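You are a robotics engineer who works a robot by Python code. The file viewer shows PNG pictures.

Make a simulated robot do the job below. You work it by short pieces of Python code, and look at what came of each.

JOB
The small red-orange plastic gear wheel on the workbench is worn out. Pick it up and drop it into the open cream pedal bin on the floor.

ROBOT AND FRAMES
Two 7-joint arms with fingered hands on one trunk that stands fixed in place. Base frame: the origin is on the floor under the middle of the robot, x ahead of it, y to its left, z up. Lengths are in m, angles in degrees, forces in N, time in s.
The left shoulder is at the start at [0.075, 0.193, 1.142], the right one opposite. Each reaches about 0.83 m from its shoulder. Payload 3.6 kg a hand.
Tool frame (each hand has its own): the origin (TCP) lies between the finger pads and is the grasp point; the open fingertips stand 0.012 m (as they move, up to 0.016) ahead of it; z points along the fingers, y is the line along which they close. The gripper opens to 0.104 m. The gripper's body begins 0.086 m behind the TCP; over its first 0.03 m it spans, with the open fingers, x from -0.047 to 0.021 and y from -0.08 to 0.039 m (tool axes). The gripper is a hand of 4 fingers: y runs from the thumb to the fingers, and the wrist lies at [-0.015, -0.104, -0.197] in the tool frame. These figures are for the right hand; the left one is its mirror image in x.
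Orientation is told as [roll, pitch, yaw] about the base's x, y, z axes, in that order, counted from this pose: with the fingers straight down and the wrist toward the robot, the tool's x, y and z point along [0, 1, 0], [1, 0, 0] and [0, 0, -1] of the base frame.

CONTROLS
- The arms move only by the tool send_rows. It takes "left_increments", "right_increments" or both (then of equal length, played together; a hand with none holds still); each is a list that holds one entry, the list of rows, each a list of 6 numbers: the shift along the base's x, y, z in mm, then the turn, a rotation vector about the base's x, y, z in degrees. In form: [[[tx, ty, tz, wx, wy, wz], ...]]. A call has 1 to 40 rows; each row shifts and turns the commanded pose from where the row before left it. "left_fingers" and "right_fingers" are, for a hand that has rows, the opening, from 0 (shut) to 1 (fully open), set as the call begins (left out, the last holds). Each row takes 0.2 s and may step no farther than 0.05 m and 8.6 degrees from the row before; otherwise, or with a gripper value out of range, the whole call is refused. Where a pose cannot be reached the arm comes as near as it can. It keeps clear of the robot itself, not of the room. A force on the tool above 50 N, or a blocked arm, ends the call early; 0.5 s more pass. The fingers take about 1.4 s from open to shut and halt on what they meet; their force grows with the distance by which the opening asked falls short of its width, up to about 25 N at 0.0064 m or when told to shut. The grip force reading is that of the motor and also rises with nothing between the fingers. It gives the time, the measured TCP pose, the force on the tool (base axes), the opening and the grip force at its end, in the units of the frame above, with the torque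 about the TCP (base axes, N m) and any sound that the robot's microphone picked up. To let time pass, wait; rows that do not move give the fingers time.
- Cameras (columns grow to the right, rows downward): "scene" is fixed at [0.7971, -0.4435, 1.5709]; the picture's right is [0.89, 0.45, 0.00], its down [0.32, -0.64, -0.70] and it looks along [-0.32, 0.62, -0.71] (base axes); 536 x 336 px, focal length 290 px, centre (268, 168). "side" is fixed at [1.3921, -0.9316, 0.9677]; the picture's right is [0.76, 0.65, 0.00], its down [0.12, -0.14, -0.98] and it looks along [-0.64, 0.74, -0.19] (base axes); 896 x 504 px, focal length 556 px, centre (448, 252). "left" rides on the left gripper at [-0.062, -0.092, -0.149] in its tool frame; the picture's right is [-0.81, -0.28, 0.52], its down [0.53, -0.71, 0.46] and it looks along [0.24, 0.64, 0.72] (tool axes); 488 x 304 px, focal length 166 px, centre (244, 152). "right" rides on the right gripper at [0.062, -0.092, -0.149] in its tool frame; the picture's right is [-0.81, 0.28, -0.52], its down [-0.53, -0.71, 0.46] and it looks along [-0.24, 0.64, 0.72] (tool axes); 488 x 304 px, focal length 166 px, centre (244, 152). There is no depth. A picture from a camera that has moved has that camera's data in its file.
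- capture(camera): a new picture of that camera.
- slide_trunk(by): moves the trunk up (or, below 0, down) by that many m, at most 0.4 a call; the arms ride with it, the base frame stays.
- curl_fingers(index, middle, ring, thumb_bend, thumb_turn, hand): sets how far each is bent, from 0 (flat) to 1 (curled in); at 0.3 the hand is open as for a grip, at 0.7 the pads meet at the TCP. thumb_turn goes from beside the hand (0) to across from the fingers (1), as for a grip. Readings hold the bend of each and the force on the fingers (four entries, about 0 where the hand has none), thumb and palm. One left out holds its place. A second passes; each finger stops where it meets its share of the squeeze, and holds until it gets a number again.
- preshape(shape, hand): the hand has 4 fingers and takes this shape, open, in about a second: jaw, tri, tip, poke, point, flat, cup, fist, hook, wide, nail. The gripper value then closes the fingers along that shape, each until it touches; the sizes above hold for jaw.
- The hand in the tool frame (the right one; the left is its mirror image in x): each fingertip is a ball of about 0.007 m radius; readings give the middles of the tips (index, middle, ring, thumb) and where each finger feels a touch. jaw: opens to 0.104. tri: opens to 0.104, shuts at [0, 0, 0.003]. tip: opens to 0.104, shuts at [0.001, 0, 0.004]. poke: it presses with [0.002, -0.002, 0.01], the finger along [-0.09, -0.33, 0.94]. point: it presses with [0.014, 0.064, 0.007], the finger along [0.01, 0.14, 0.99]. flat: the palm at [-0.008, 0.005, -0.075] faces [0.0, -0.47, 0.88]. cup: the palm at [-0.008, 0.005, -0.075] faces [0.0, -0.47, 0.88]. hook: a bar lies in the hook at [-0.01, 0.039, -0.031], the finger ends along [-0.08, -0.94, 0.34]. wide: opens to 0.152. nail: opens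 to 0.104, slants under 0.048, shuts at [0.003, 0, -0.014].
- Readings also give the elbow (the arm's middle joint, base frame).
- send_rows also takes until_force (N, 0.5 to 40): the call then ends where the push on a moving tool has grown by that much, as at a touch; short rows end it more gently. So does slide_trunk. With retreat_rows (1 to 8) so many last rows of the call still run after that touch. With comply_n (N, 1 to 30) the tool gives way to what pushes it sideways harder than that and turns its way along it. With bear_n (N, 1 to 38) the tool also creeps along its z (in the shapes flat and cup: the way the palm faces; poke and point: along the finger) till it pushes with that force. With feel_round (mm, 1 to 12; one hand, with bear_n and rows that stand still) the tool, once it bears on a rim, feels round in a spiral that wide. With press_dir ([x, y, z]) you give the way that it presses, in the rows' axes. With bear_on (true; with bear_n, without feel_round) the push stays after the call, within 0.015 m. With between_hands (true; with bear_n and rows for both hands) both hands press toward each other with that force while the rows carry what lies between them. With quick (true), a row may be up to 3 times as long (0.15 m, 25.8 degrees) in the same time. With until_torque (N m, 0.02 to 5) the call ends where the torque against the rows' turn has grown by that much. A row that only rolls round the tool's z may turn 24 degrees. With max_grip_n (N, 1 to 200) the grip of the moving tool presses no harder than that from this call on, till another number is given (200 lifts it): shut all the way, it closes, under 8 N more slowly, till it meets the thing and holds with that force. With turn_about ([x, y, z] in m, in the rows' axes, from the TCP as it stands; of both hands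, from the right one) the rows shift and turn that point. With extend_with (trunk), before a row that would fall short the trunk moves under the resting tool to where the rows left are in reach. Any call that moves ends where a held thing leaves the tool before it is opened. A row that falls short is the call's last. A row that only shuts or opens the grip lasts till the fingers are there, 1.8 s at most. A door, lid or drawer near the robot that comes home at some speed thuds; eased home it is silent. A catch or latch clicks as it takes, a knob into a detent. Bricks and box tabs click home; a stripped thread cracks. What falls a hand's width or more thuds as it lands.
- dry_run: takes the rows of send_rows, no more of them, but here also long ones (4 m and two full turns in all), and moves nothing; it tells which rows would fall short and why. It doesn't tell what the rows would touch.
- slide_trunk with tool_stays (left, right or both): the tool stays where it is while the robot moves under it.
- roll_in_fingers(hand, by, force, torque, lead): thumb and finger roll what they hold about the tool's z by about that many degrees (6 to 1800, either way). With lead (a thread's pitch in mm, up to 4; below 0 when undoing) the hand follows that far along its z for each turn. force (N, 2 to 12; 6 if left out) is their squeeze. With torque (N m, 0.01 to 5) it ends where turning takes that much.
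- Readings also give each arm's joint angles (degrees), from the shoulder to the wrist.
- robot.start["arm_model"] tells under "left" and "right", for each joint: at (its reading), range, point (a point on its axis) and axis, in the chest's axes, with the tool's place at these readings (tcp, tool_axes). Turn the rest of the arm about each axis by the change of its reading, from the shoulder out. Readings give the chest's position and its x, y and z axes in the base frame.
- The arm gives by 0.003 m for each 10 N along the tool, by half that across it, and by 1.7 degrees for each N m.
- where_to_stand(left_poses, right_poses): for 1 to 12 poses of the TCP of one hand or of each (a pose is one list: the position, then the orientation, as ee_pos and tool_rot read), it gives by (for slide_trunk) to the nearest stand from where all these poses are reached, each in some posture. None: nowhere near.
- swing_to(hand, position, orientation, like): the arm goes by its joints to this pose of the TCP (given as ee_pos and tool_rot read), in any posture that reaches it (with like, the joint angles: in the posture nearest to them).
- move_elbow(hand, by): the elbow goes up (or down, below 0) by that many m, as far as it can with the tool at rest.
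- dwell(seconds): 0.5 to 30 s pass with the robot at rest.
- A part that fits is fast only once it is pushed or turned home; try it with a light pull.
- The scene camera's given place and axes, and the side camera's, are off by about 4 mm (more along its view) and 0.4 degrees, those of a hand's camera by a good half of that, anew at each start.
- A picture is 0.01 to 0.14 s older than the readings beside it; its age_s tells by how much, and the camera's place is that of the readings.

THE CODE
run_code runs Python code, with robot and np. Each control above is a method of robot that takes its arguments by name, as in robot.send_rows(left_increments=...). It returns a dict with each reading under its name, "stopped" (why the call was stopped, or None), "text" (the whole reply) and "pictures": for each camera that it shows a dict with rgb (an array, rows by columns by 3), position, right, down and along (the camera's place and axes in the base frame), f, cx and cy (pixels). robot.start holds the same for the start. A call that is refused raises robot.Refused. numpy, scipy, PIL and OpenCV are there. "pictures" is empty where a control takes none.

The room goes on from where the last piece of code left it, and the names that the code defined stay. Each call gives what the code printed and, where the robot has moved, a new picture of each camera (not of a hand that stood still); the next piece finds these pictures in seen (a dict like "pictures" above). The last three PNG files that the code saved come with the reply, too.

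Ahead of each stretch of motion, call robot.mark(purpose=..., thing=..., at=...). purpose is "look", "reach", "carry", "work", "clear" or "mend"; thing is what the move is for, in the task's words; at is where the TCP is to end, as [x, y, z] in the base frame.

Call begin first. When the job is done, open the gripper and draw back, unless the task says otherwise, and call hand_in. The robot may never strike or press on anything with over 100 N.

Request:
begin()

```text
The code runs in /workdir/runs/start0.
t: 0.0
left_ee_pos: [0.3736, 0.3278, 1.1051]
left_tool_rot: [0.0, 0.0, 0.0]
left_wrist_force: [-0.4, 0.5, -0.5]
left_wrist_torque: [0.02, 0.0, 0.0]
left_finger_gap: 0.1035
left_grip_force: 0.0
left_shape: jaw
left_bend: [0.3, 0.3, 0.3, 0.3, 0.97]
left_finger forces: [0.1, 0.0, 0.0, 0.1, 0.1, 0.1]
left_fingertips: [[-0.0058, 0.0589, 0.004], [0.0105, 0.0592, 0.0043], [0.0277, 0.0597, 0.0004], [-0.0011, -0.0584, 0.0027]]
left_joint angles: [27.8, 85.8, 43.5, 133.0, 90.4, -95.2, 40.2]
left_elbow: [0.0946, 0.5081, 1.1389]
right_ee_pos: [0.4951, 0.0199, 1.1199]
right_tool_rot: [0.0, -0.1, 0.0]
right_wrist_force: [-0.9, -0.1, -0.8]
right_wrist_torque: [-0.02, 0.0, -0.03]
right_finger_gap: 0.1035
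right_grip_force: 0.1
right_shape: jaw
right_bend: [0.3, 0.3, 0.3, 0.3, 0.97]
right_finger forces: [0.0, 0.0, 0.1, 0.1, 0.0, 0.1]
right_fingertips: [[0.0054, 0.0582, 0.0026], [-0.0108, 0.0594, 0.0048], [-0.0282, 0.059, -0.0002], [-0.0005, -0.0585, 0.0018]]
right_joint angles: [136.4, 19.6, -75.4, 104.9, -107.2, 101.7, -99.0]
right_elbow: [0.3636, -0.2696, 1.2338]
trunk travel left (down, up): [-0.375, 0.161]
chest position: [0.0578, -0.0006, 1.1502]
chest axes: [[0.8653, 0.0, -0.5013], [0.0, 1.0, 0.0], [0.5013, 0.0, 0.8653]]
at 0 s; pictures: scene, right, left, side
```

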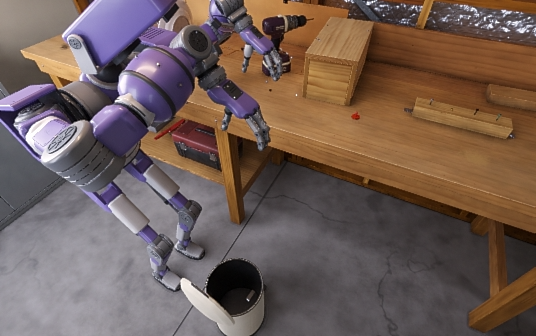

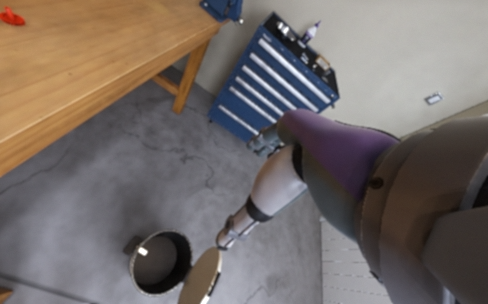

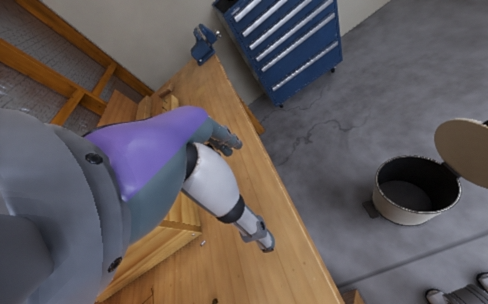

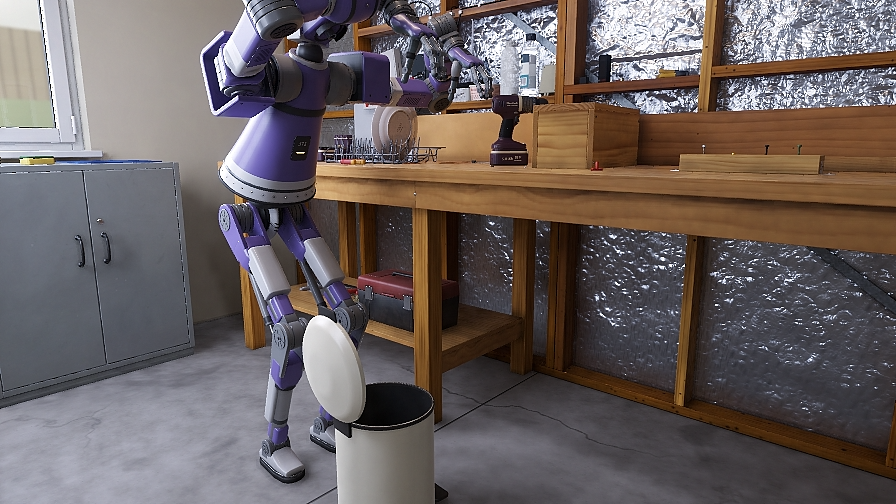

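```python
from PIL import Image
P=robot.start['pictures']
for k,v in P.items():
    print(k,{a:(np.round(b,4).tolist() if a!='rgb' else b.shape) for a,b in v.items()})
def crop(p,box,s,name):
    im=Image.fromarray(p['rgb']).crop(box); im=im.resize((im.width*s,im.height*s),Image.BICUBIC); im.save(name)
crop(P['scene'],(325,90,385,140),16,'a.png')
crop(P['side'],(567,145,627,185),16,'b.png')
crop(P['right'],(0,0,60,40),16,'c.png')
print(robot.start.keys())
print(robot.start['arm_model'])
```

```text
scene {'position': [0.7971, -0.4435, 1.5709], 'right': [0.8912, 0.4536, 0.0], 'down': [0.3236, -0.6359, -0.7007], 'along': [-0.3178, 0.6245, -0.7135], 'f': 289.9, 'cx': 268.0, 'cy': 168.0, 'age_s': 0.072, 'rgb': (336, 536, 3)}
right {'position': [0.4045, 0.0824, 1.2704], 'right': [0.2733, -0.811, 0.5173], 'down': [-0.7154, -0.5309, -0.4542], 'along': [0.643, -0.246, -0.7253], 'f': 165.9, 'cx': 244.0, 'cy': 152.0, 'age_s': 0.027, 'rgb': (304, 488, 3)}
left {'position': [0.2834, 0.2663, 1.2548], 'right': [-0.2756, -0.8107, -0.5166], 'down': [-0.7146, 0.5322, -0.454], 'along': [0.643, 0.2439, -0.726], 'f': 165.9, 'cx': 244.0, 'cy': 152.0, 'age_s': 0.04, 'rgb': (304, 488, 3)}
side {'position': [1.3921, -0.9316, 0.9677], 'right': [0.7584, 0.6518, 0.0], 'down': [0.1222, -0.1422, -0.9823], 'along': [-0.6403, 0.7449, -0.1875], 'f': 555.7, 'cx': 448.0, 'cy': 252.0, 'age_s': 0.086, 'rgb': (504, 896, 3)}
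dict_keys(['stopped', 'text', 't', 'left_ee_pos', 'left_tool_rot', 'left_wrist_force', 'left_wrist_torque', 'left_finger_gap', 'left_grip_force', 'left_shape', 'left_bend', 'left_finger forces', 'left_fingertips', 'left_joint angles', 'left_elbow', 'right_ee_pos', 'right_tool_rot', 'right_wrist_force', 'right_wrist_torque', 'right_finger_gap', 'right_grip_force', 'right_shape', 'right_bend', 'right_finger forces', 'right_fingertips', 'right_joint angles', 'right_elbow', 'trunk travel left (down, up)', 'chest position', 'chest axes', 'pictures', 'arm_model'])
{'left': {'at': [27.78, 85.82, 43.51, 132.97, 90.44, -95.22, 40.22], 'range': [[-66.0, 170.0], [-23.0, 147.0], [-147.0, 147.0], [2.0, 144.0], [-164.0, 164.0], [-115.0, 115.0], [-172.0, 172.0]], 'point': [[0.02, 0.1246, 0.0], [0.02, 0.1926, 0.0], [0.0232, 0.286, -0.006], [0.04, 0.5052, 0.0075], [0.0667, 0.4683, 0.0927], [0.1082, 0.3423, 0.2368], [0.1589, 0.3423, 0.2154]], 'axis': [[0.0, -1.0, 0.0], [0.8847, 0.0, 0.4661], [-0.034, -0.9973, 0.0645], [0.9462, -0.0529, -0.3191], [-0.2122, 0.6431, -0.7358], [-0.2514, -0.7635, -0.5948], [-0.9211, 0.0, 0.3893]], 'slides': [False, False, False, False, False, False, False], 'tcp': [0.2975, 0.3273, 0.1185], 'tool_axes': [[0.0, 1.0, 0.0001], [0.8653, -0.0001, 0.5013], [0.5013, 0.0001, -0.8653]]}, 'right': {'at': [136.45, 19.58, -75.37, 104.87, -107.18, 101.72, -98.97], 'range': [[-66.0, 170.0], [-23.0, 147.0], [-147.0, 147.0], [2.0, 144.0], [-164.0, 164.0], [-115.0, 115.0], [-172.0, 172.0]], 'point': [[0.02, -0.1246, 0.0], [0.02, -0.1926, 0.0], [0.0808, -0.224, 0.0639], [0.2237, -0.2706, 0.225], [0.2306, -0.1841, 0.2676], [0.2056, 0.0053, 0.3107], [0.2562, 0.0053, 0.2892]], 'axis': [[0.0, -1.0, 0.0], [0.7248, 0.0, -0.689], [0.6492, -0.3351, 0.6829], [-0.7596, -0.2379, 0.6053], [-0.1275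, 0.9671, 0.2201], [-0.385, 0.1562, -0.9096], [0.9209, 0.0001, -0.3898]], 'slides': [False, False, False, False, False, False, False], 'tcp': [0.3948, 0.0203, 0.1923], 'tool_axes': [[0.0001, 1.0, 0.0004], [0.8655, -0.0003, 0.5009], [0.5009, 0.0003, -0.8655]]}}
at 0 s; pictures: a.png, b.png, c.png
```

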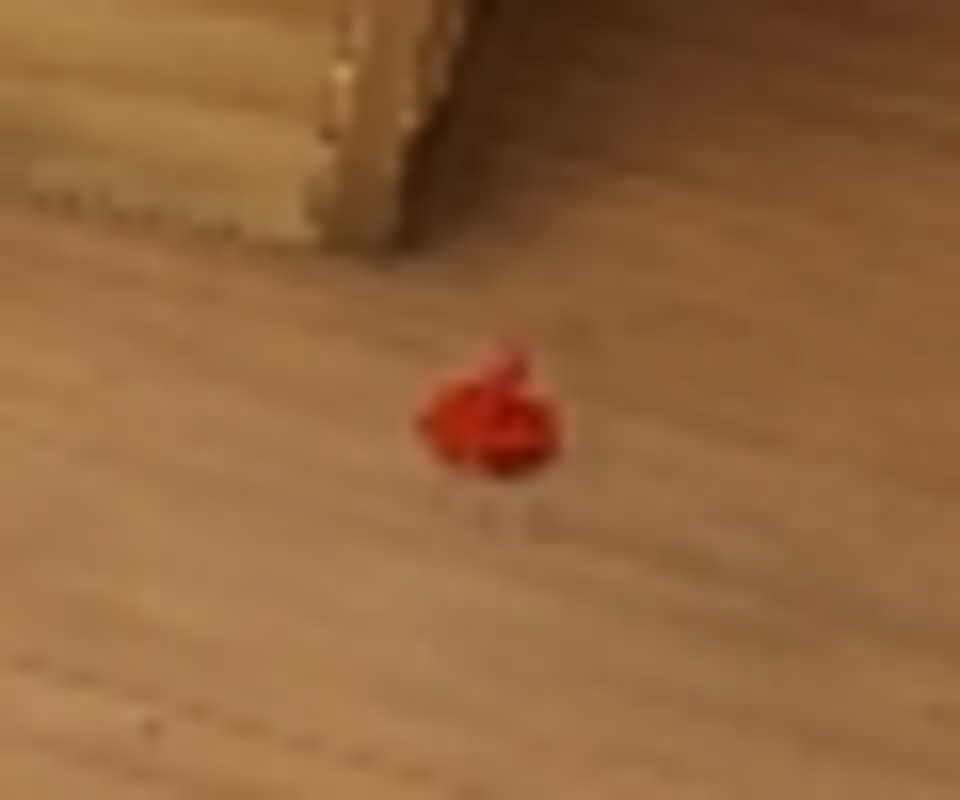

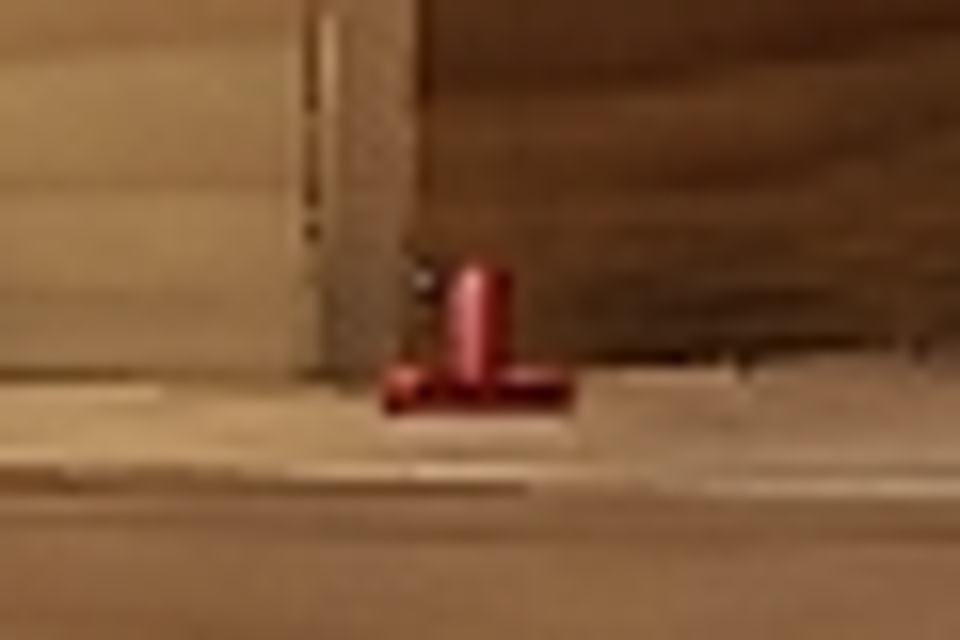

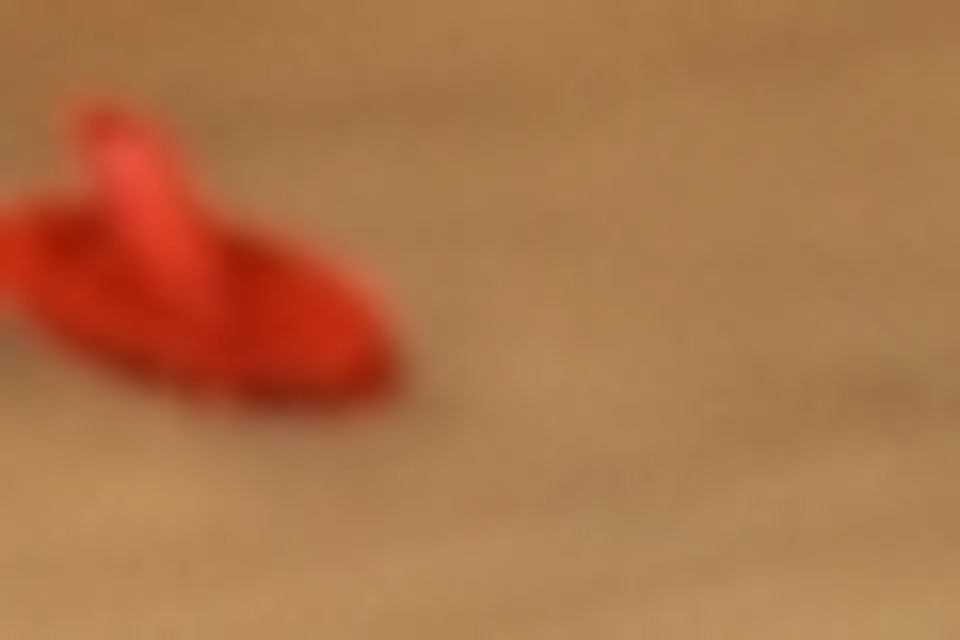

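```python
def ray(p,u,v):
    d=np.array(p['along'])+np.array(p['right'])*(u-p['cx'])/p['f']+np.array(p['down'])*(v-p['cy'])/p['f']
    return np.array(p['position']),d/np.linalg.norm(d)
def tri(rs):
    A=np.zeros((3,3));b=np.zeros(3)
    for o,d in rs:
        M=np.eye(3)-np.outer(d,d);A+=M;b+=M@o
    x=np.linalg.solve(A,b)
    return x,[float(np.linalg.norm(np.cross(x-o,d))) for o,d in rs]
def onz(p,u,v,z):
    o,d=ray(p,u,v);return o+d*(z-o[2])/d[2]
def proj(p,x):
    r=np.array(x)-np.array(p['position']);z=r@np.array(p['along'])
    return np.array([p['cx']+p['f']*(r@np.array(p['right']))/z,p['cy']+p['f']*(r@np.array(p['down']))/z])
np.set_printoptions(precision=4,suppress=True)
S,D,R=P['scene'],P['side'],P['right']
print('disc',tri([ray(S,325+490/16,90+425/16),ray(D,567+478/16,145+385/16),ray(R,190/16,295/16)]))
print('disc',tri([ray(S,325+490/16,90+425/16),ray(D,567+478/16,145+385/16)]))
print('top',tri([ray(S,325+510/16,90+355/16),ray(D,567+478/16,145+262/16),ray(R,100/16,115/16)]))
crop(S,(170,240,290,336),8,'a.png')
crop(D,(290,300,460,504),5,'b.png')
crop(S,(230,0,400,150),6,'c.png')
```

```text
disc (array([0.6833, 0.5295, 0.9076]), [0.0077701265224000594, 0.0036798748882230334, 0.005265481377753474])
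disc (array([0.677 , 0.5465, 0.9036]), [0.0003435862274589209, 0.00034358622745891753])
top (array([0.683 , 0.5289, 0.9287]), [0.007057707663214676, 0.0033836711946145536, 0.00476480599068812])
at 0 s; pictures: a.png, b.png, c.png
```

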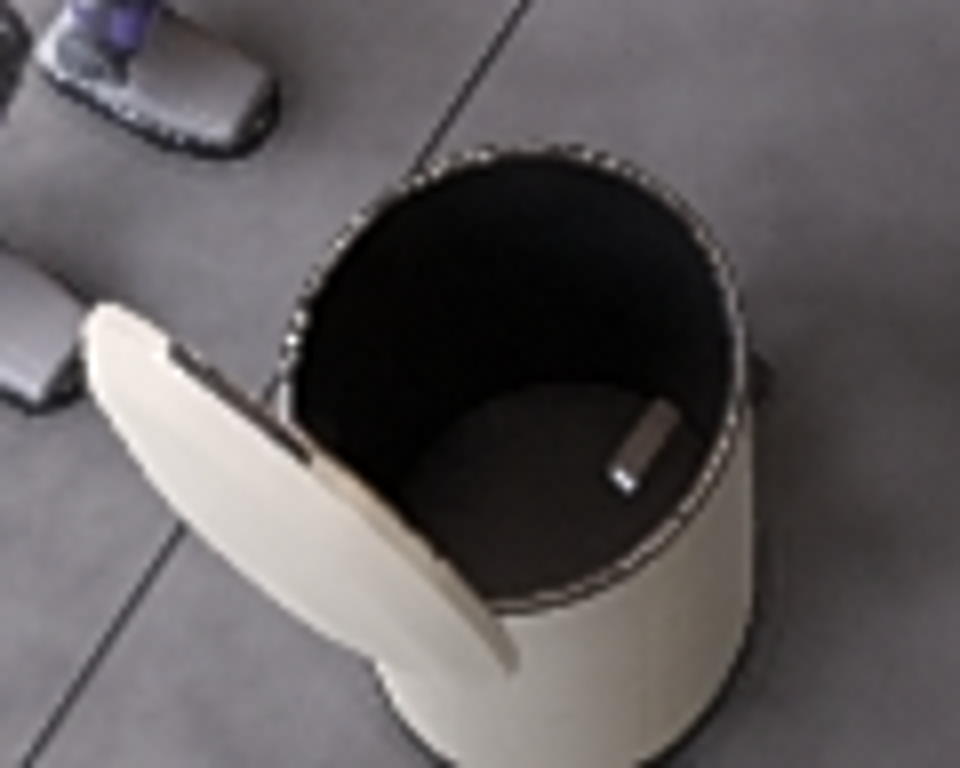

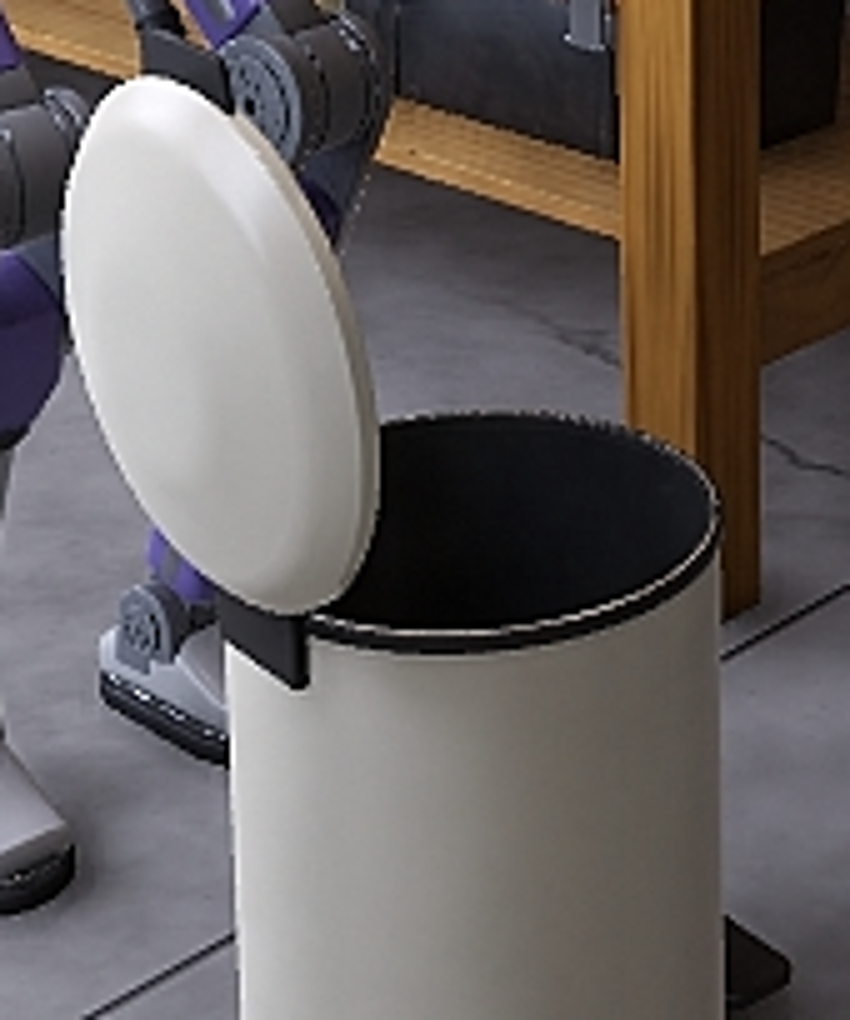

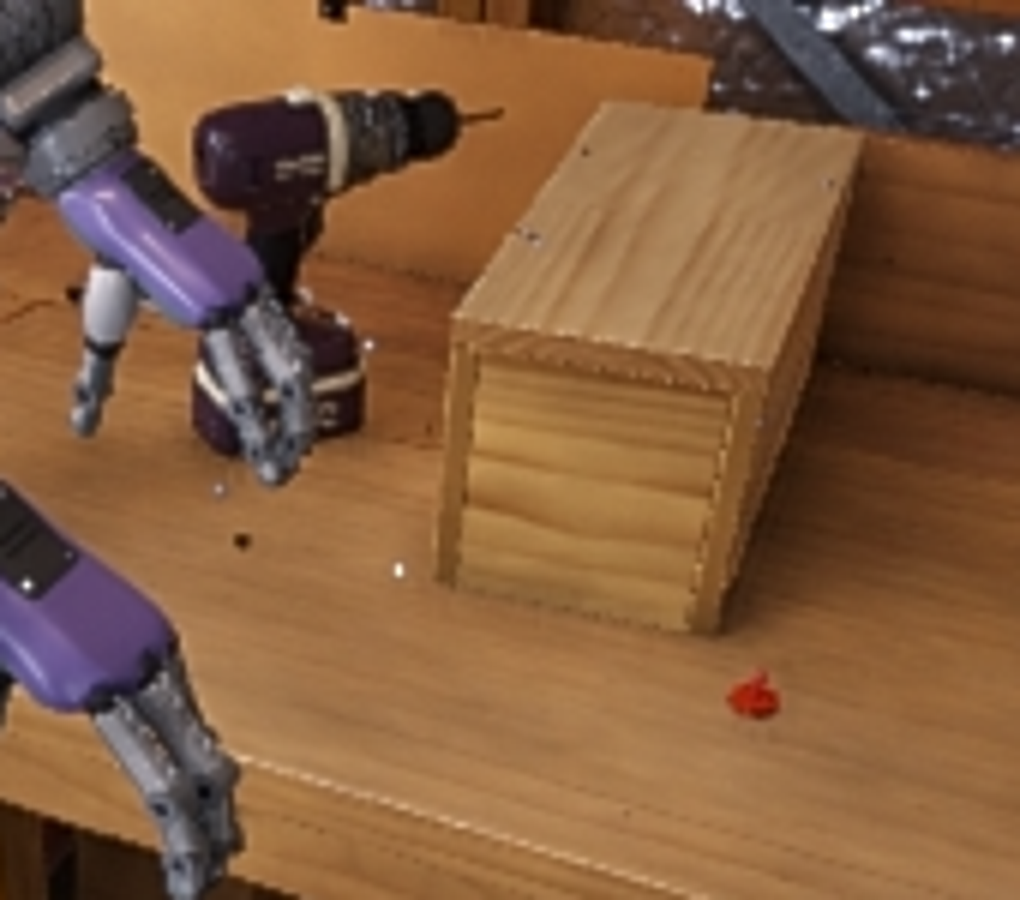

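```python
from scipy.optimize import least_squares
s_pts=[(170+x/8,240+y/8) for x,y in [(540,148),(420,180),(300,320),(290,400),(650,185),(730,290),(743,380),(700,490),(620,570),(520,607)]]
d_pts=[(290+x/5,300+y/5) for x,y in [(400,420),(500,411),(620,425),(700,465),(720,505),(680,565),(600,608),(480,630),(380,630),(320,620)]]
def res(q):
    cx,cy,z,r=q;o=[]
    for p,pts in((S,s_pts),(D,d_pts)):
        for u,v in pts:
            x=onz(p,u,v,z);o.append(np.hypot(x[0]-cx,x[1]-cy)-r)
    return o
f=least_squares(res,[0.4,-0.1,0.3,0.12]);print(f.x,f.fun)
print('lid top',tri([ray(S,170+100/8,240+305/8),ray(D,290+150/5,300+78/5)]))
print('hinge',onz(D,290+300/5,300+620/5,f.x[2]),onz(D,290+225/5,300+600/5,f.x[2]))
zt=0.902
for n,(x,y) in dict(bl=(440,585),br=(720,632),far=(815,360)).items(): print(n,onz(S,230+x/6,y/6,zt))
print('boxtop corner',tri([ray(S,230+770/6,368/6),ray(D,594,103)]))
print('boxtop corner L',tri([ray(S,230+455/6,318/6),ray(D,533,105)]))
print('box bottom corner',tri([ray(S,230+720/6,632/6),ray(D,567+420/16,145+385/16)]))
for u,v in [(230+240/6,757/6),(230+690/6,893/6),(400,175),(500,200)]: print('edge',onz(S,u,v,zt))
crop(S,(0,0,536,336),2,'a.png')
crop(P['left'],(0,0,488,304),3,'b.png')
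crop(D,(440,60,860,260),3,'c.png')
```

```text
[ 0.4387 -0.0577  0.3428  0.1204] [ 0.003  -0.0003 -0.002  -0.0039  0.0021  0.0017  0.0027 -0.0002  0.0001
  0.0006  0.0011 -0.0005 -0.0006 -0.0009 -0.0017 -0.005  -0.0025 -0.0013
  0.0025  0.005 ]
lid top (array([ 0.3387, -0.1829,  0.5763]), [0.00984082815796201, 0.009840828157961874])
hinge [ 0.4561 -0.1867  0.3428] [ 0.4149 -0.1972  0.3428]
bl [0.4425 0.5842 0.902 ]
br [0.6356 0.616  0.902 ]
far [0.5937 1.0563 0.902 ]
boxtop corner (array([0.6286, 0.6084, 1.0907]), [0.0011877466428981557, 0.0011877466428983224])
boxtop corner L (array([0.4345, 0.5857, 1.0921]), [0.0001945156568372666, 0.00019451565683721095])
box bottom corner (array([0.634 , 0.615 , 0.9012]), [0.0021020297057390016, 0.0021020297057393433])
edge [0.4057 0.3423 0.902 ]
edge [0.6944 0.3456 0.902 ]
edge [0.8848 0.3035 0.902 ]
edge [1.1617 0.3324 0.902 ]
at 0 s; pictures: a.png, b.png, c.png
```

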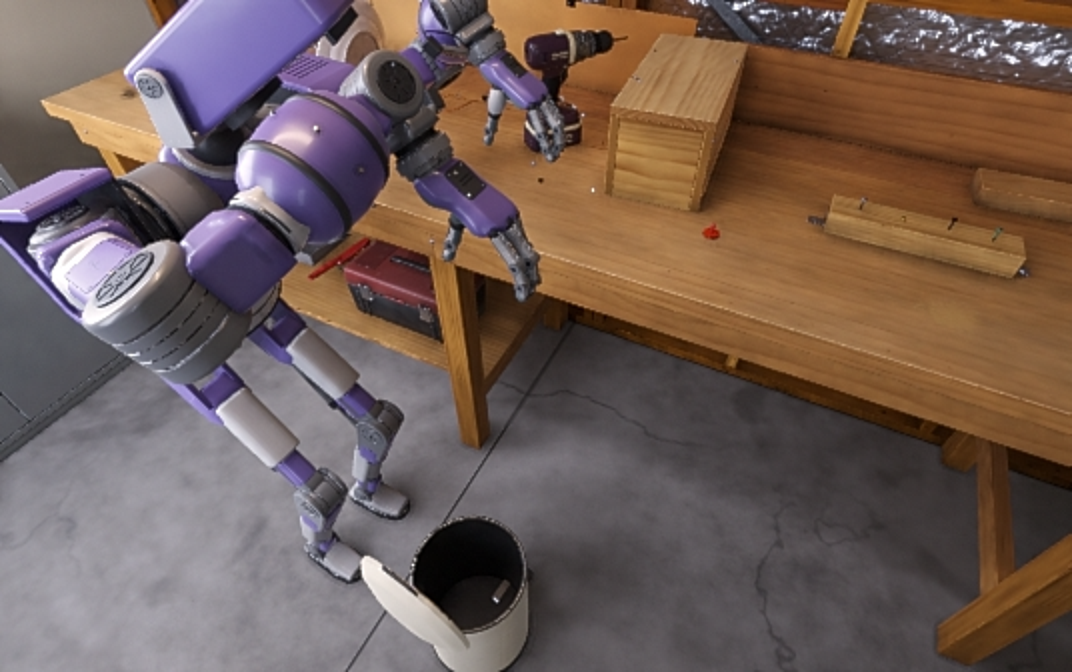

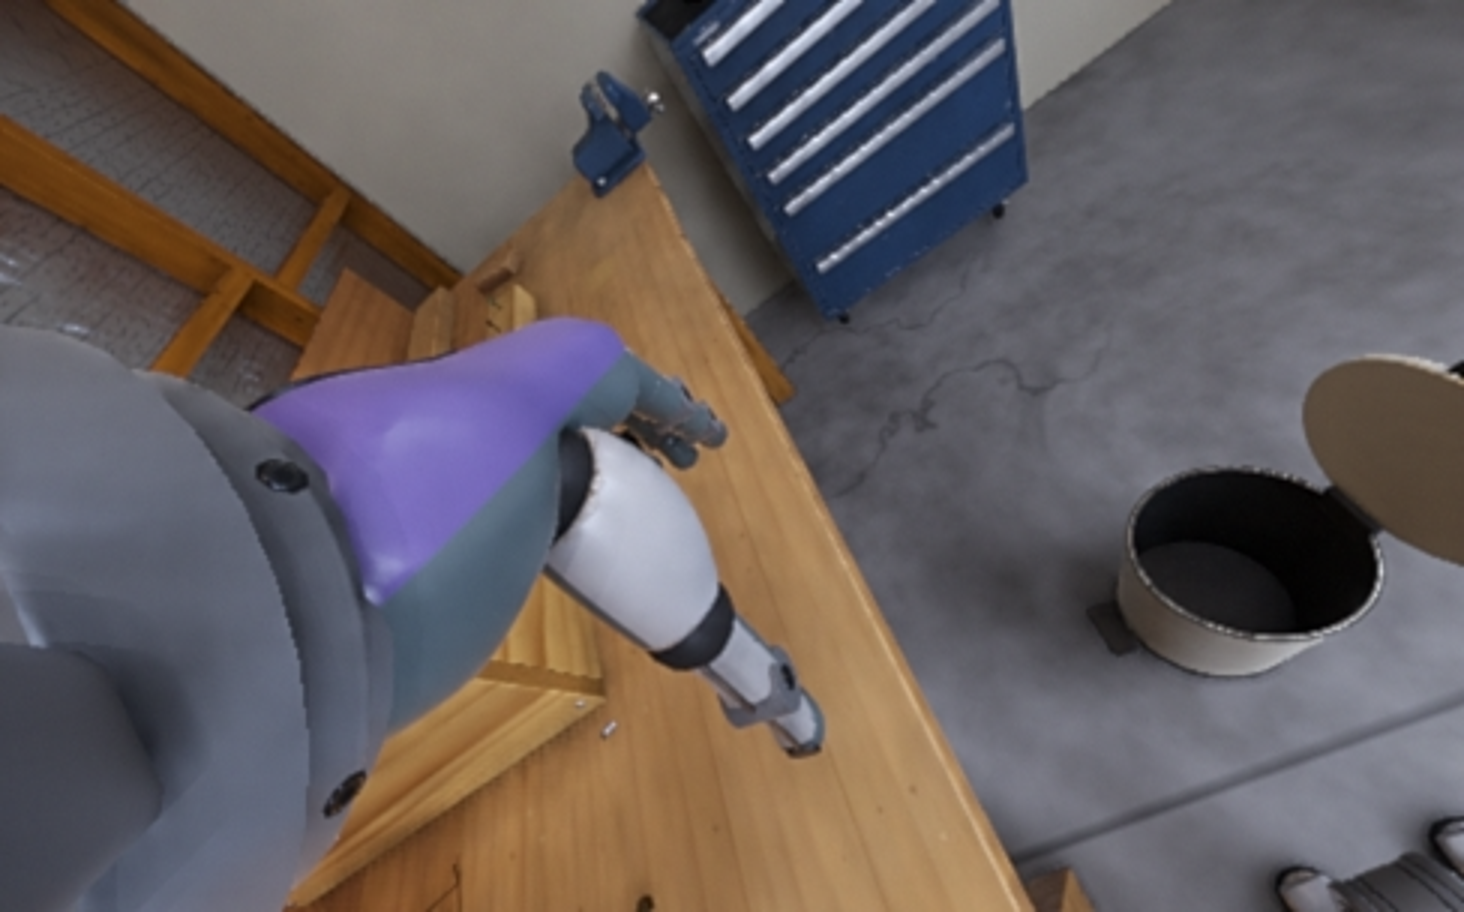

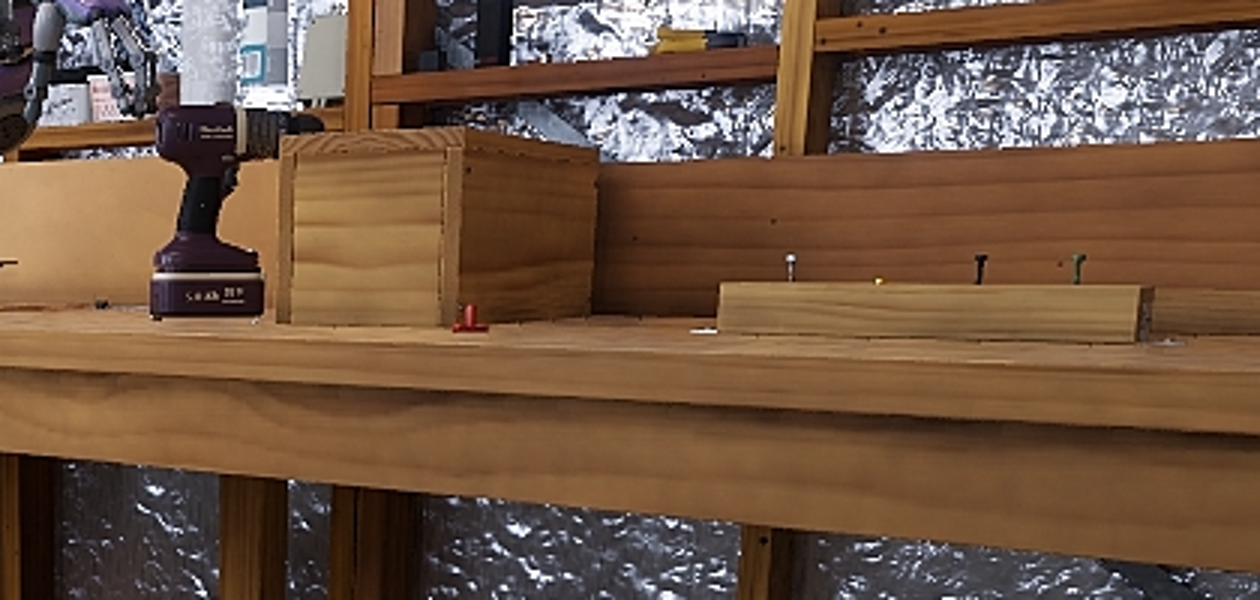

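```python
from scipy.spatial.transform import Rotation as Rot
R0=np.array([[0,1,0],[1,0,0],[0,0,-1.]]).T
def Rm(rpy): return Rot.from_euler('xyz',rpy,degrees=True).as_matrix()@R0
def rows_to(p0,r0,p1,r1,n):
    dp=(np.array(p1)-np.array(p0))*1000/n
    w=Rot.from_matrix(Rm(r1)@Rm(r0).T).as_rotvec(degrees=True)/n
    return [[*map(float,dp),*map(float,w)]]*n
st=robot.start
p0,r0=st['left_ee_pos'],st['left_tool_rot']
for rpy in ([0,0,15],[0,0,30],[0,0,45],[0,-10,30]):
    g=[0.68,0.538,0.922]
    print(rpy,robot.where_to_stand(left_poses=[g+rpy])['text'])
    rows=rows_to(p0,r0,[0.67,0.52,1.0],rpy,8)+rows_to([0.67,0.52,1.0],rpy,g,rpy,3)
    d=robot.dry_run(left_increments=[rows]);print(d['text'])
print(d)
for z in (0.42,0.5,0.55,0.6):
  for rpy in ([0,0,0],[0,0,-30]):
    print(z,rpy,robot.where_to_stand(left_poses=[[0.44,-0.045,z]+rpy])['text'])
```

```text
[0, 0, 15] by: None
every row is in reach
left fingertips at the last pose, as now bent (base frame): [[0.739, 0.546, 0.919], [0.735, 0.563, 0.918], [0.732, 0.58, 0.922], [0.624, 0.522, 0.92]]
[0, 0, 30] by: None
every row is in reach
left fingertips at the last pose, as now bent (base frame): [[0.735, 0.561, 0.919], [0.727, 0.576, 0.918], [0.719, 0.592, 0.922], [0.63, 0.508, 0.92]]
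[0, 0, 45] by: None
every row is in reach
left fingertips at the last pose, as now bent (base frame): [[0.727, 0.574, 0.919], [0.715, 0.587, 0.918], [0.704, 0.6, 0.922], [0.64, 0.496, 0.92]]
[0, -10, 30] by: -0.1
every row is in reach
left fingertips at the last pose, as now bent (base frame): [[0.734, 0.561, 0.929], [0.727, 0.576, 0.929], [0.718, 0.591, 0.933], [0.631, 0.508, 0.91]]
{'stopped': None, 'text': 'every row is in reach\nleft fingertips at the last pose, as now bent (base frame): [[0.734, 0.561, 0.929], [0.727, 0.576, 0.929], [0.718, 0.591, 0.933], [0.631, 0.508, 0.91]]', 'every row is in reach': '', 'left fingertips at the last pose, as now bent (base frame)': [[0.734, 0.561, 0.929], [0.727, 0.576, 0.929], [0.718, 0.591, 0.933], [0.631, 0.508, 0.91]], 'pictures': {}}
0.42 [0, 0, 0] by: -0.2
0.42 [0, 0, -30] by: -0.2
0.5 [0, 0, 0] by: -0.1
0.5 [0, 0, -30] by: -0.1
0.55 [0, 0, 0] by: -0.1
0.55 [0, 0, -30] by: -0.1
0.6 [0, 0, 0] by: 0.0
0.6 [0, 0, -30] by: 0.0
at 0 s; pictures: scene, side
```

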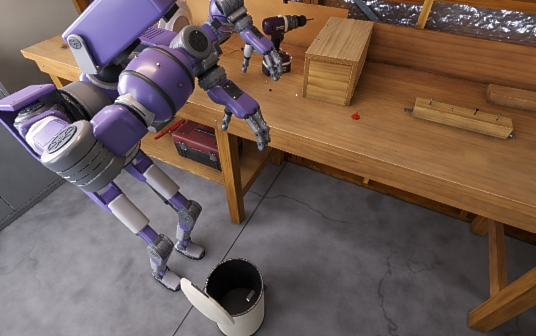

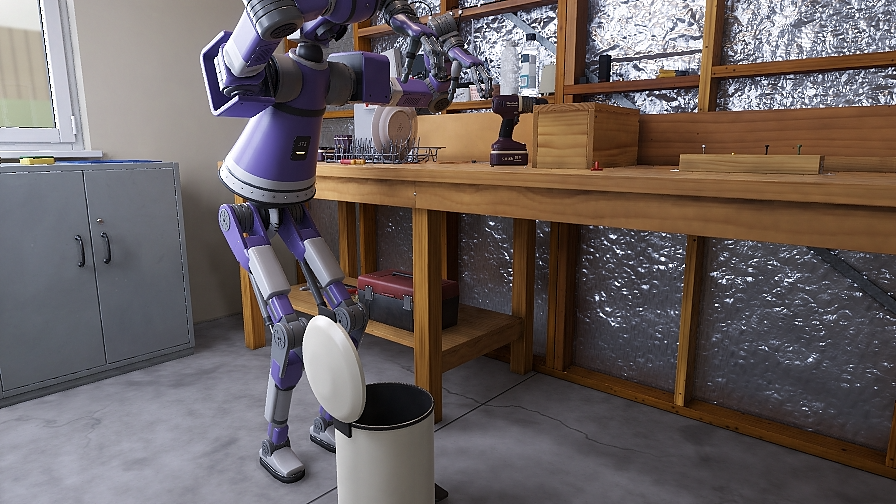

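```python
AM=st['arm_model']
def fk(q,side='left',cp=None,ca=None):
    m=AM[side]
    cp=np.array(st['chest position']) if cp is None else np.array(cp)
    C=np.array(st['chest axes']).T if ca is None else np.array(ca).T
    Rr=np.eye(3);t=np.zeros(3);pts=[]
    for i in range(7):
        a=np.array(m['axis'][i]);a=a/np.linalg.norm(a);p=np.array(m['point'][i])
        pts.append(cp+C@(Rr@p+t))
        Ri=Rot.from_rotvec(a*np.radians(q[i]-m['at'][i])).as_matrix()
        t=Rr@(p-Ri@p)+t;Rr=Rr@Ri
    return cp+C@(Rr@np.array(m['tcp'])+t),C@Rr@np.array(m['tool_axes']).T,np.array(pts)
print(fk(AM['left']['at']))
lo,hi=np.array(AM['left']['range']).T
def ik(p,Rt,q0,w=2e-4,**k):
    def r(q):
        x,Rr,_=fk(q,**k)
        return np.r_[(x-p)*10,Rot.from_matrix(Rr@Rt.T).as_rotvec()*3,(q-q0)*w]
    f=least_squares(r,np.clip(q0,lo+.1,hi-.1),bounds=(lo,hi));x,Rr,pts=fk(f.x,**k)
    return f.x,np.linalg.norm(x-p),pts
for rpy in ([0,0,15],[0,0,30],[0,0,45],[0,-5,30],[0,-10,30],[0,-15,30],[8,0,10],[10,-5,10]):
    q=np.array(AM['left']['at'])
    for s in np.linspace(0,1,9)[1:]:
        p=np.array(p0)*(1-s)+s*np.array([0.68,0.538,0.922]);q,e,pts=ik(p,Rm(np.array(rpy)*s),q)
    print(rpy,q.round(0),round(e,4),'elbow',pts[3],'wrist',pts[5],pts[6],np.linalg.norm(pts[5]-pts[1]))
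```

```text
(array([0.3746, 0.3267, 1.1036]), array([[ 0.0001,  1.    ,  0.    ],
       [ 1.    , -0.0001,  0.0001],
       [ 0.0001, -0.    , -1.    ]]), array([[0.0751, 0.124 , 1.1402],
       [0.0751, 0.192 , 1.1402],
       [0.0749, 0.2854, 1.1334],
       [0.0962, 0.5046, 1.1366],
       [0.162 , 0.4677, 1.197 ],
       [0.2701, 0.3417, 1.3009],
       [0.3033, 0.3417, 1.2569]]))
[0, 0, 15] [-57. 138.  59.  19. 126. -47. -14.] 0.0001 elbow [0.3251 0.3808 1.1394] wrist [0.5751 0.5254 1.1193] [0.6071 0.534  1.0753] 0.6012987159545415
[0, 0, 30] [-51. 136.  51.  32. 111. -43.  19.] 0.0 elbow [0.3164 0.391  1.1595] wrist [0.582  0.4987 1.1193] [0.6107 0.5153 1.0753] 0.592814570393468
[0, 0, 45] [-50. 139.  47.  32. 101. -48.  42.] 0.0 elbow [0.326  0.3784 1.1625] wrist [0.5955 0.4747 1.1193] [0.6189 0.4981 1.0753] 0.5925648966575352
[0, -5, 30] [-46. 132.  45.  45. 101. -35.  32.] 0.0 elbow [0.2972 0.4103 1.1751] wrist [0.5674 0.4903 1.1094] [0.5993 0.5088 1.0685] 0.5764924483743248
[0, -10, 30] [-42. 130.  39.  54.  88. -29.  47.] 0.0 elbow [0.2847 0.4206 1.1851] wrist [0.5537 0.4824 1.0981] [0.5886 0.5025 1.0606] 0.5613862107830722
[0, -15, 30] [-39. 128.  35.  61.  71. -25.  65.] 0.0 elbow [0.2755 0.4275 1.1908] wrist [0.5409 0.475  1.0855] [0.5784 0.4967 1.0516] 0.5477282880584323
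[8, 0, 10] [-53. 136.  54.  30. 118. -43. -11.] 0.0 elbow [0.3163 0.3916 1.154 ] wrist [0.5793 0.5074 1.1194] [0.6108 0.5192 1.0759] 0.5950427971786776
[10, -5, 10] [-47. 131.  48.  45. 107. -33.   3.] 0.0 elbow [0.2937 0.4144 1.1705] wrist [0.564  0.4977 1.109 ] [0.5989 0.5117 1.0688] 0.5774248235794777
at 0 s; pictures: none, as the robot has not moved
```

```python
def ease_rows(p0,r0,p1,r1,n):
    s=np.linspace(0,1,n+1);s=0.5*(0.5-0.5*np.cos(np.pi*s))+0.5*s
    dp=(np.array(p1)-np.array(p0))*1000
    w=Rot.from_matrix(Rm(r1)@Rm(r0).T).as_rotvec(degrees=True)
    return [[*map(float,dp*d),*map(float,w*d)] for d in np.diff(s)]
G=np.array([0.68,0.538,0.92]);RG=[0,-6,35]
pre=G-Rm(RG)@np.array([-0.005,0.015,0.06])
print(pre,'drill',onz(S,277,72,0.902))
rows=ease_rows(p0,r0,pre,RG,11)
d=robot.dry_run(left_increments=[rows]);print(d['text'])
if 'every row is in reach' in d['text']:
    robot.mark(purpose='reach',thing='red-orange gear wheel',at=pre.round(3).tolist())
    r=robot.preshape(shape='tri',hand='left');print(r['left_fingertips'])
    r=robot.send_rows(left_increments=[rows],left_fingers=0.5);print(r['text'])
```

```text
[0.6598 0.5299 0.9781] drill [0.2451 0.7362 0.902 ]
every row is in reach
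left fingertips at the last pose, as now bent (base frame): [[0.712, 0.558, 0.981], [0.703, 0.572, 0.98], [0.693, 0.587, 0.984], [0.613, 0.496, 0.97]]
[[-0.0092, 0.0576, 0.0029], [0.0087, 0.06, 0.0039], [0.0246, -0.0081, -0.0512], [-0.0011, -0.0584, 0.0027]]
t: 3.8
left_ee_pos: [0.6602, 0.5287, 0.9776]
left_tool_rot: [0.0, -6.0, 35.0]
left_wrist_force: [-0.9, 0.8, -0.6]
left_wrist_torque: [0.0, -0.01, 0.02]
left_finger_gap: 0.0523
left_grip_force: 0.0
left_shape: tri
left_bend: [0.5, 0.5, 0.95, 0.5, 1.0]
left_finger forces: [0.1, 0.1, 0.0, 0.0, 0.0, 0.1]
left_fingertips: [[-0.0089, 0.0326, 0.004], [0.0089, 0.033, 0.0035], [0.0244, -0.0069, -0.0555], [-0.0003, -0.0341, 0.0023]]
left_joint angles: [-30.4, 129.6, 34.7, 59.7, 90.4, -40.2, 49.4]
left_elbow: [0.2723, 0.4233, 1.224]
right_ee_pos: [0.4951, 0.0199, 1.1199]
right_tool_rot: [0.0, -0.1, 0.0]
right_wrist_force: [0.2, -0.3, 0.2]
right_wrist_torque: [0.0, -0.03, 0.01]
right_finger_gap: 0.1035
right_grip_force: 0.1
right_shape: jaw
right_bend: [0.3, 0.3, 0.3, 0.3, 0.97]
right_finger forces: [0.0, 0.0, 0.1, 0.0, 0.0, 0.0]
right_fingertips: [[0.0054, 0.0582, 0.0026], [-0.0108, 0.0594, 0.0048], [-0.0282, 0.059, -0.0002], [-0.0005, -0.0585, 0.0018]]
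right_joint angles: [136.5, 19.6, -75.4, 104.9, -107.2, 101.7, -99.0]
right_elbow: [0.3636, -0.2696, 1.2338]
left joints allow a turn about the tool's z of: [50.0, -50.0]
trunk travel left (down, up): [-0.375, 0.161]
chest position: [0.0579, -0.0006, 1.1502]
chest axes: [[0.8653, -0.0001, -0.5013], [0.0001, 1.0, 0.0], [0.5013, 0.0, 0.8653]]
at 4 s; pictures: scene, left, side
```

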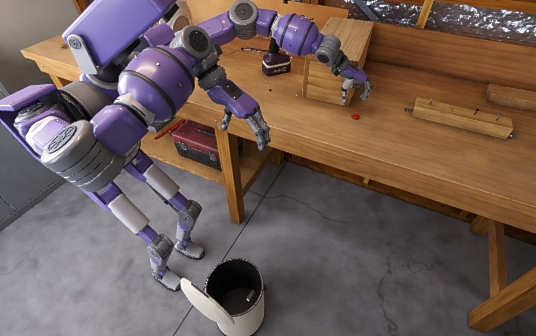

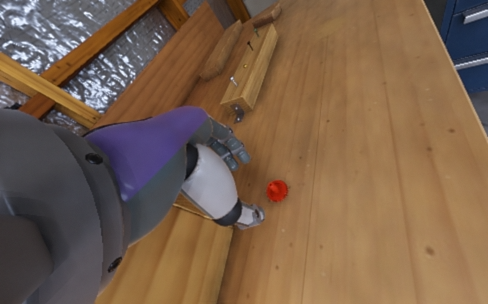

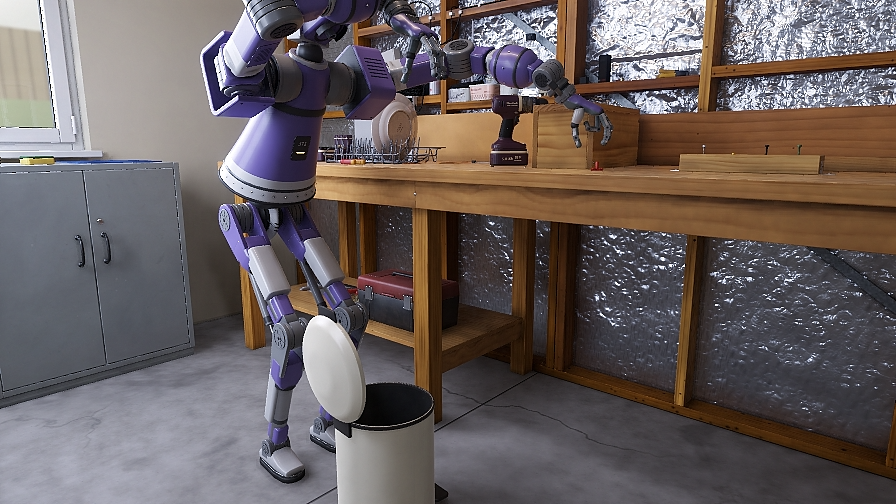

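```python
from PIL import ImageDraw
def tips(r):
    return np.array(r['left_ee_pos'])+np.array(r['left_fingertips'])@Rm(r['left_tool_rot']).T
def cropm(p,box,s,name,pts=()):
    im=Image.fromarray(p['rgb']).crop(box); im=im.resize((im.width*s,im.height*s),Image.BICUBIC)
    dr=ImageDraw.Draw(im)
    for x in pts:
        u,v=(proj(p,x)-box[:2])*s
        dr.ellipse([u-4,v-4,u+4,v+4],outline=(0,255,0),width=2)
    im.save(name)
T=tips(r);print(T)
L=seen['left'];print({a:b for a,b in L.items() if a!='rgb'})
cropm(L,(220,140,300,240),10,'a.png',T)
cropm(seen['side'],(555,95,635,180),12,'b.png',T)
cropm(seen['scene'],(325,65,385,130),15,'c.png',T)
```

```text
[[0.6922 0.5402 0.977 ]
 [0.6823 0.555  0.9776]
 [0.6358 0.5414 1.0321]
 [0.6328 0.5091 0.9717]]
{'position': array([0.6074, 0.4144, 1.1157]), 'right': array([ 0.2861, -0.7892, -0.5435]), 'down': array([-0.8472,  0.0567, -0.5283]), 'along': array([ 0.4477,  0.6116, -0.6524]), 'f': 165.9, 'cx': 244.0, 'cy': 152.0, 'age_s': 0.025}
at 4 s; pictures: a.png, b.png, c.png
```

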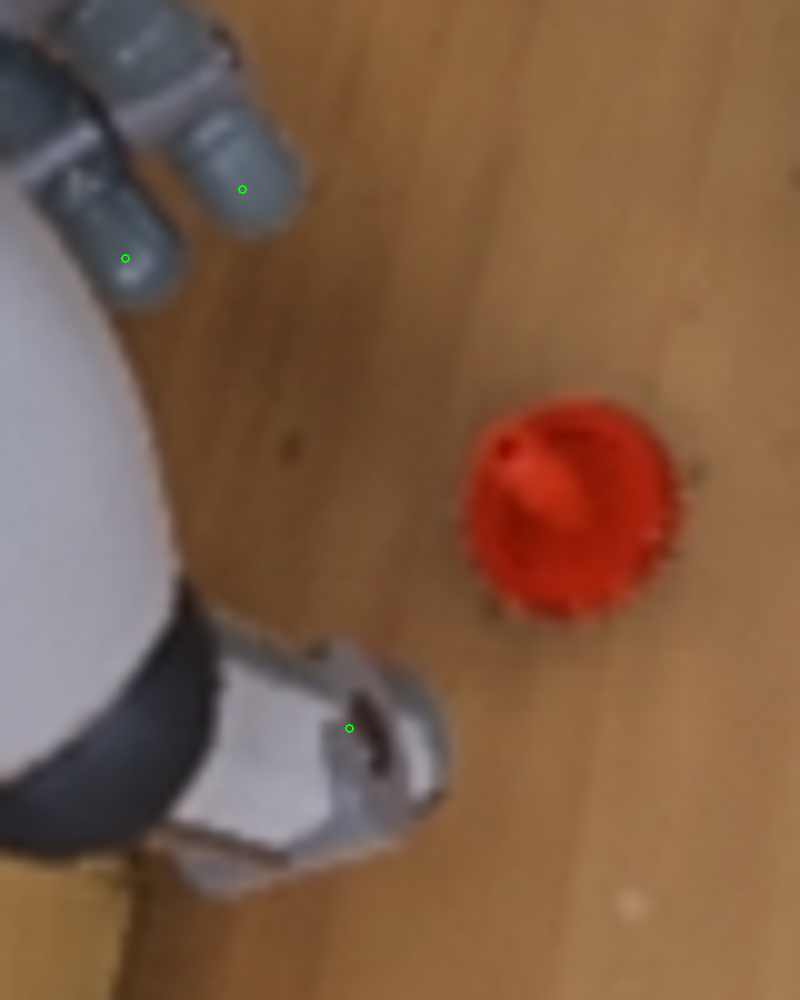

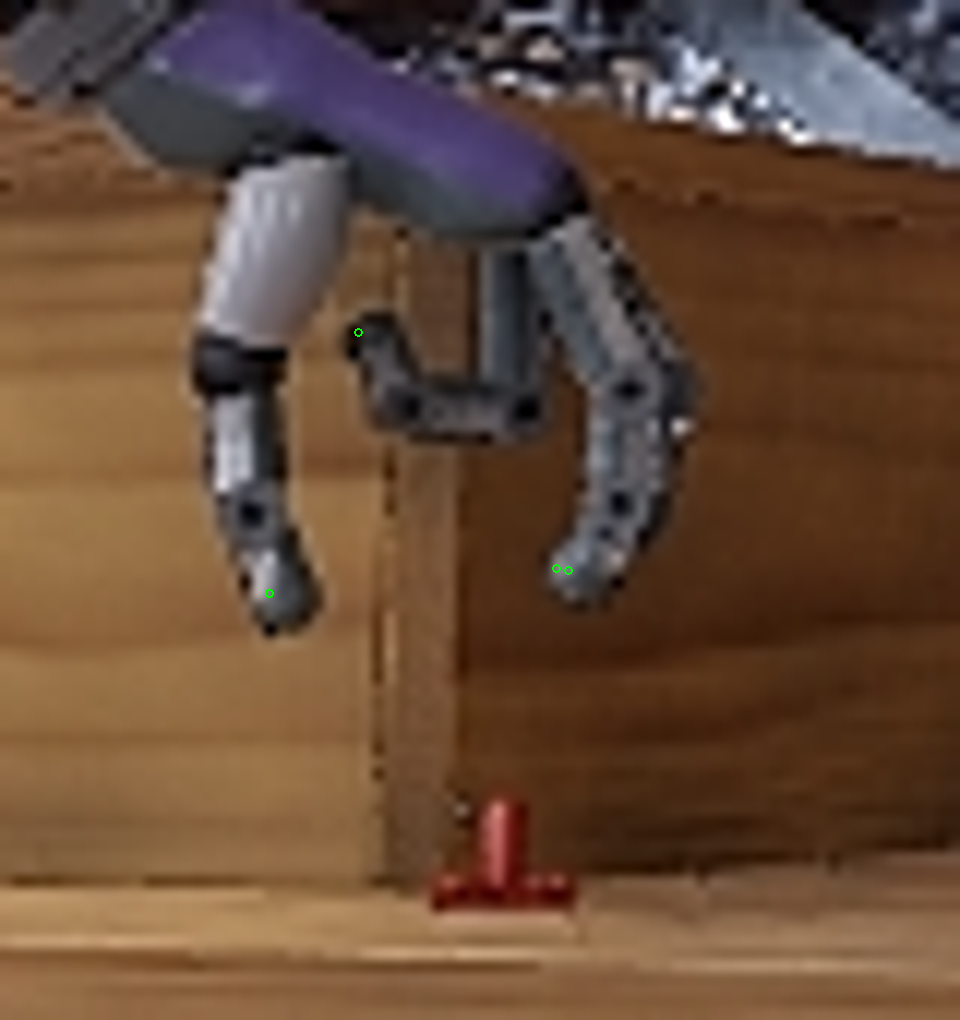

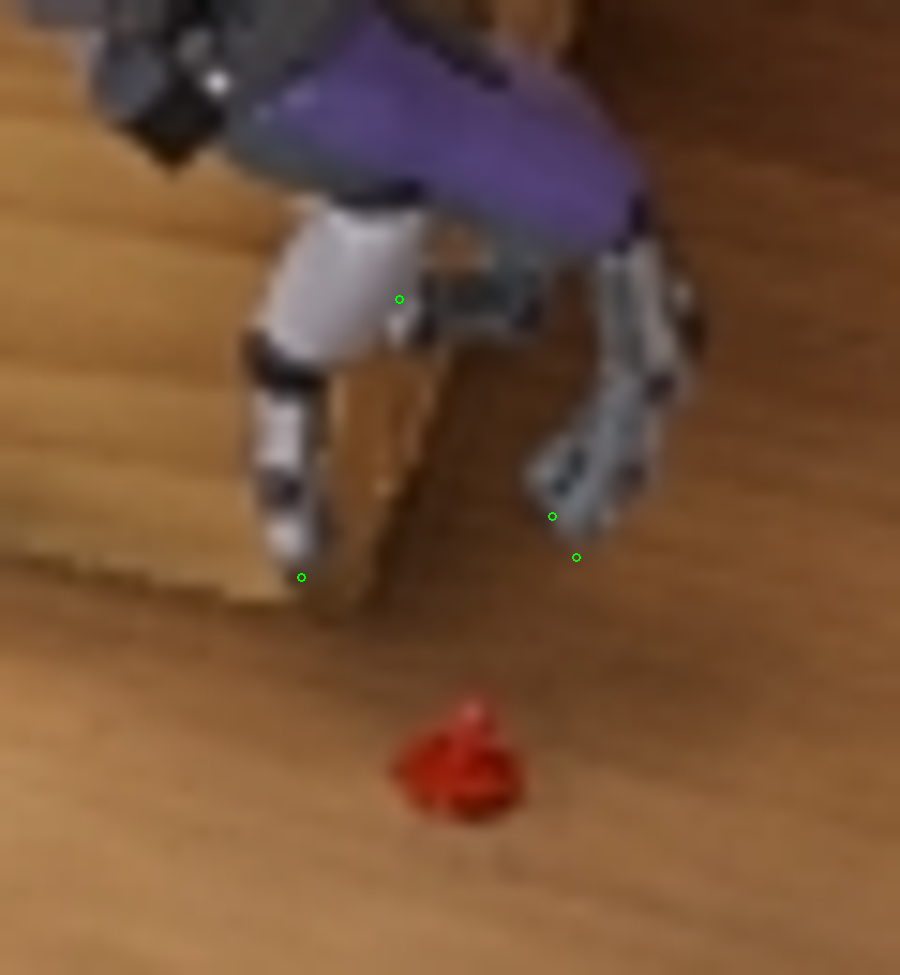

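```python
S2,D2=seen['scene'],seen['side']
disc=[ray(L,277.3-.8,190.8),ray(D2,555+503/12-1.4,95+890/12-.4),ray(S2,325+460/15,65+775/15+2.3)]
top=[ray(L,270.7-.8,184.7),ray(D2,555+503/12-1.4,95+800/12-.4),ray(S2,325+477/15,65+708/15+2.3)]
for n,x in(('disc',disc),('top',top)):
    print(n,tri(x),tri(x[:2]),tri(x[1:]))
c=tri(disc)[0]
for u,v in [(466,515),(683,505),(590,397),(560,620)]:
    print(np.linalg.norm(onz(L,220+u/10-.8,140+v/10,c[2])-onz(L,276.5,190.8,c[2])))
o,d=ray(D2,555+503/12-1.4,95+910/12-.4);print('bottom',o+d*((c-o)@d-0.016))
```

```text
disc (array([0.6814, 0.5276, 0.9051]), [0.0012071294978894898, 0.0002672035682334205, 0.001062623340301469]) (array([0.6811, 0.5273, 0.9047]), [0.0006823426444972735, 0.0006823426444971923]) (array([0.6815, 0.5287, 0.9051]), [0.0004036490583936146, 0.00040364905839384706])
top (array([0.6811, 0.5275, 0.926 ]), [0.0004640766458135258, 0.0005623614906534477, 0.0010185476342165576]) (array([0.6808, 0.5272, 0.9257]), [5.6278822450024486e-05, 5.6278822449925085e-05]) (array([0.6812, 0.5279, 0.926 ]), [0.0007782129356064876, 0.000778212935606911])
0.0172200436121816
0.016441207770454408
0.017303529891982534
0.01628149298223582
bottom [0.6889 0.5133 0.901 ]
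at 4 s; pictures: none, as the robot has not moved
```

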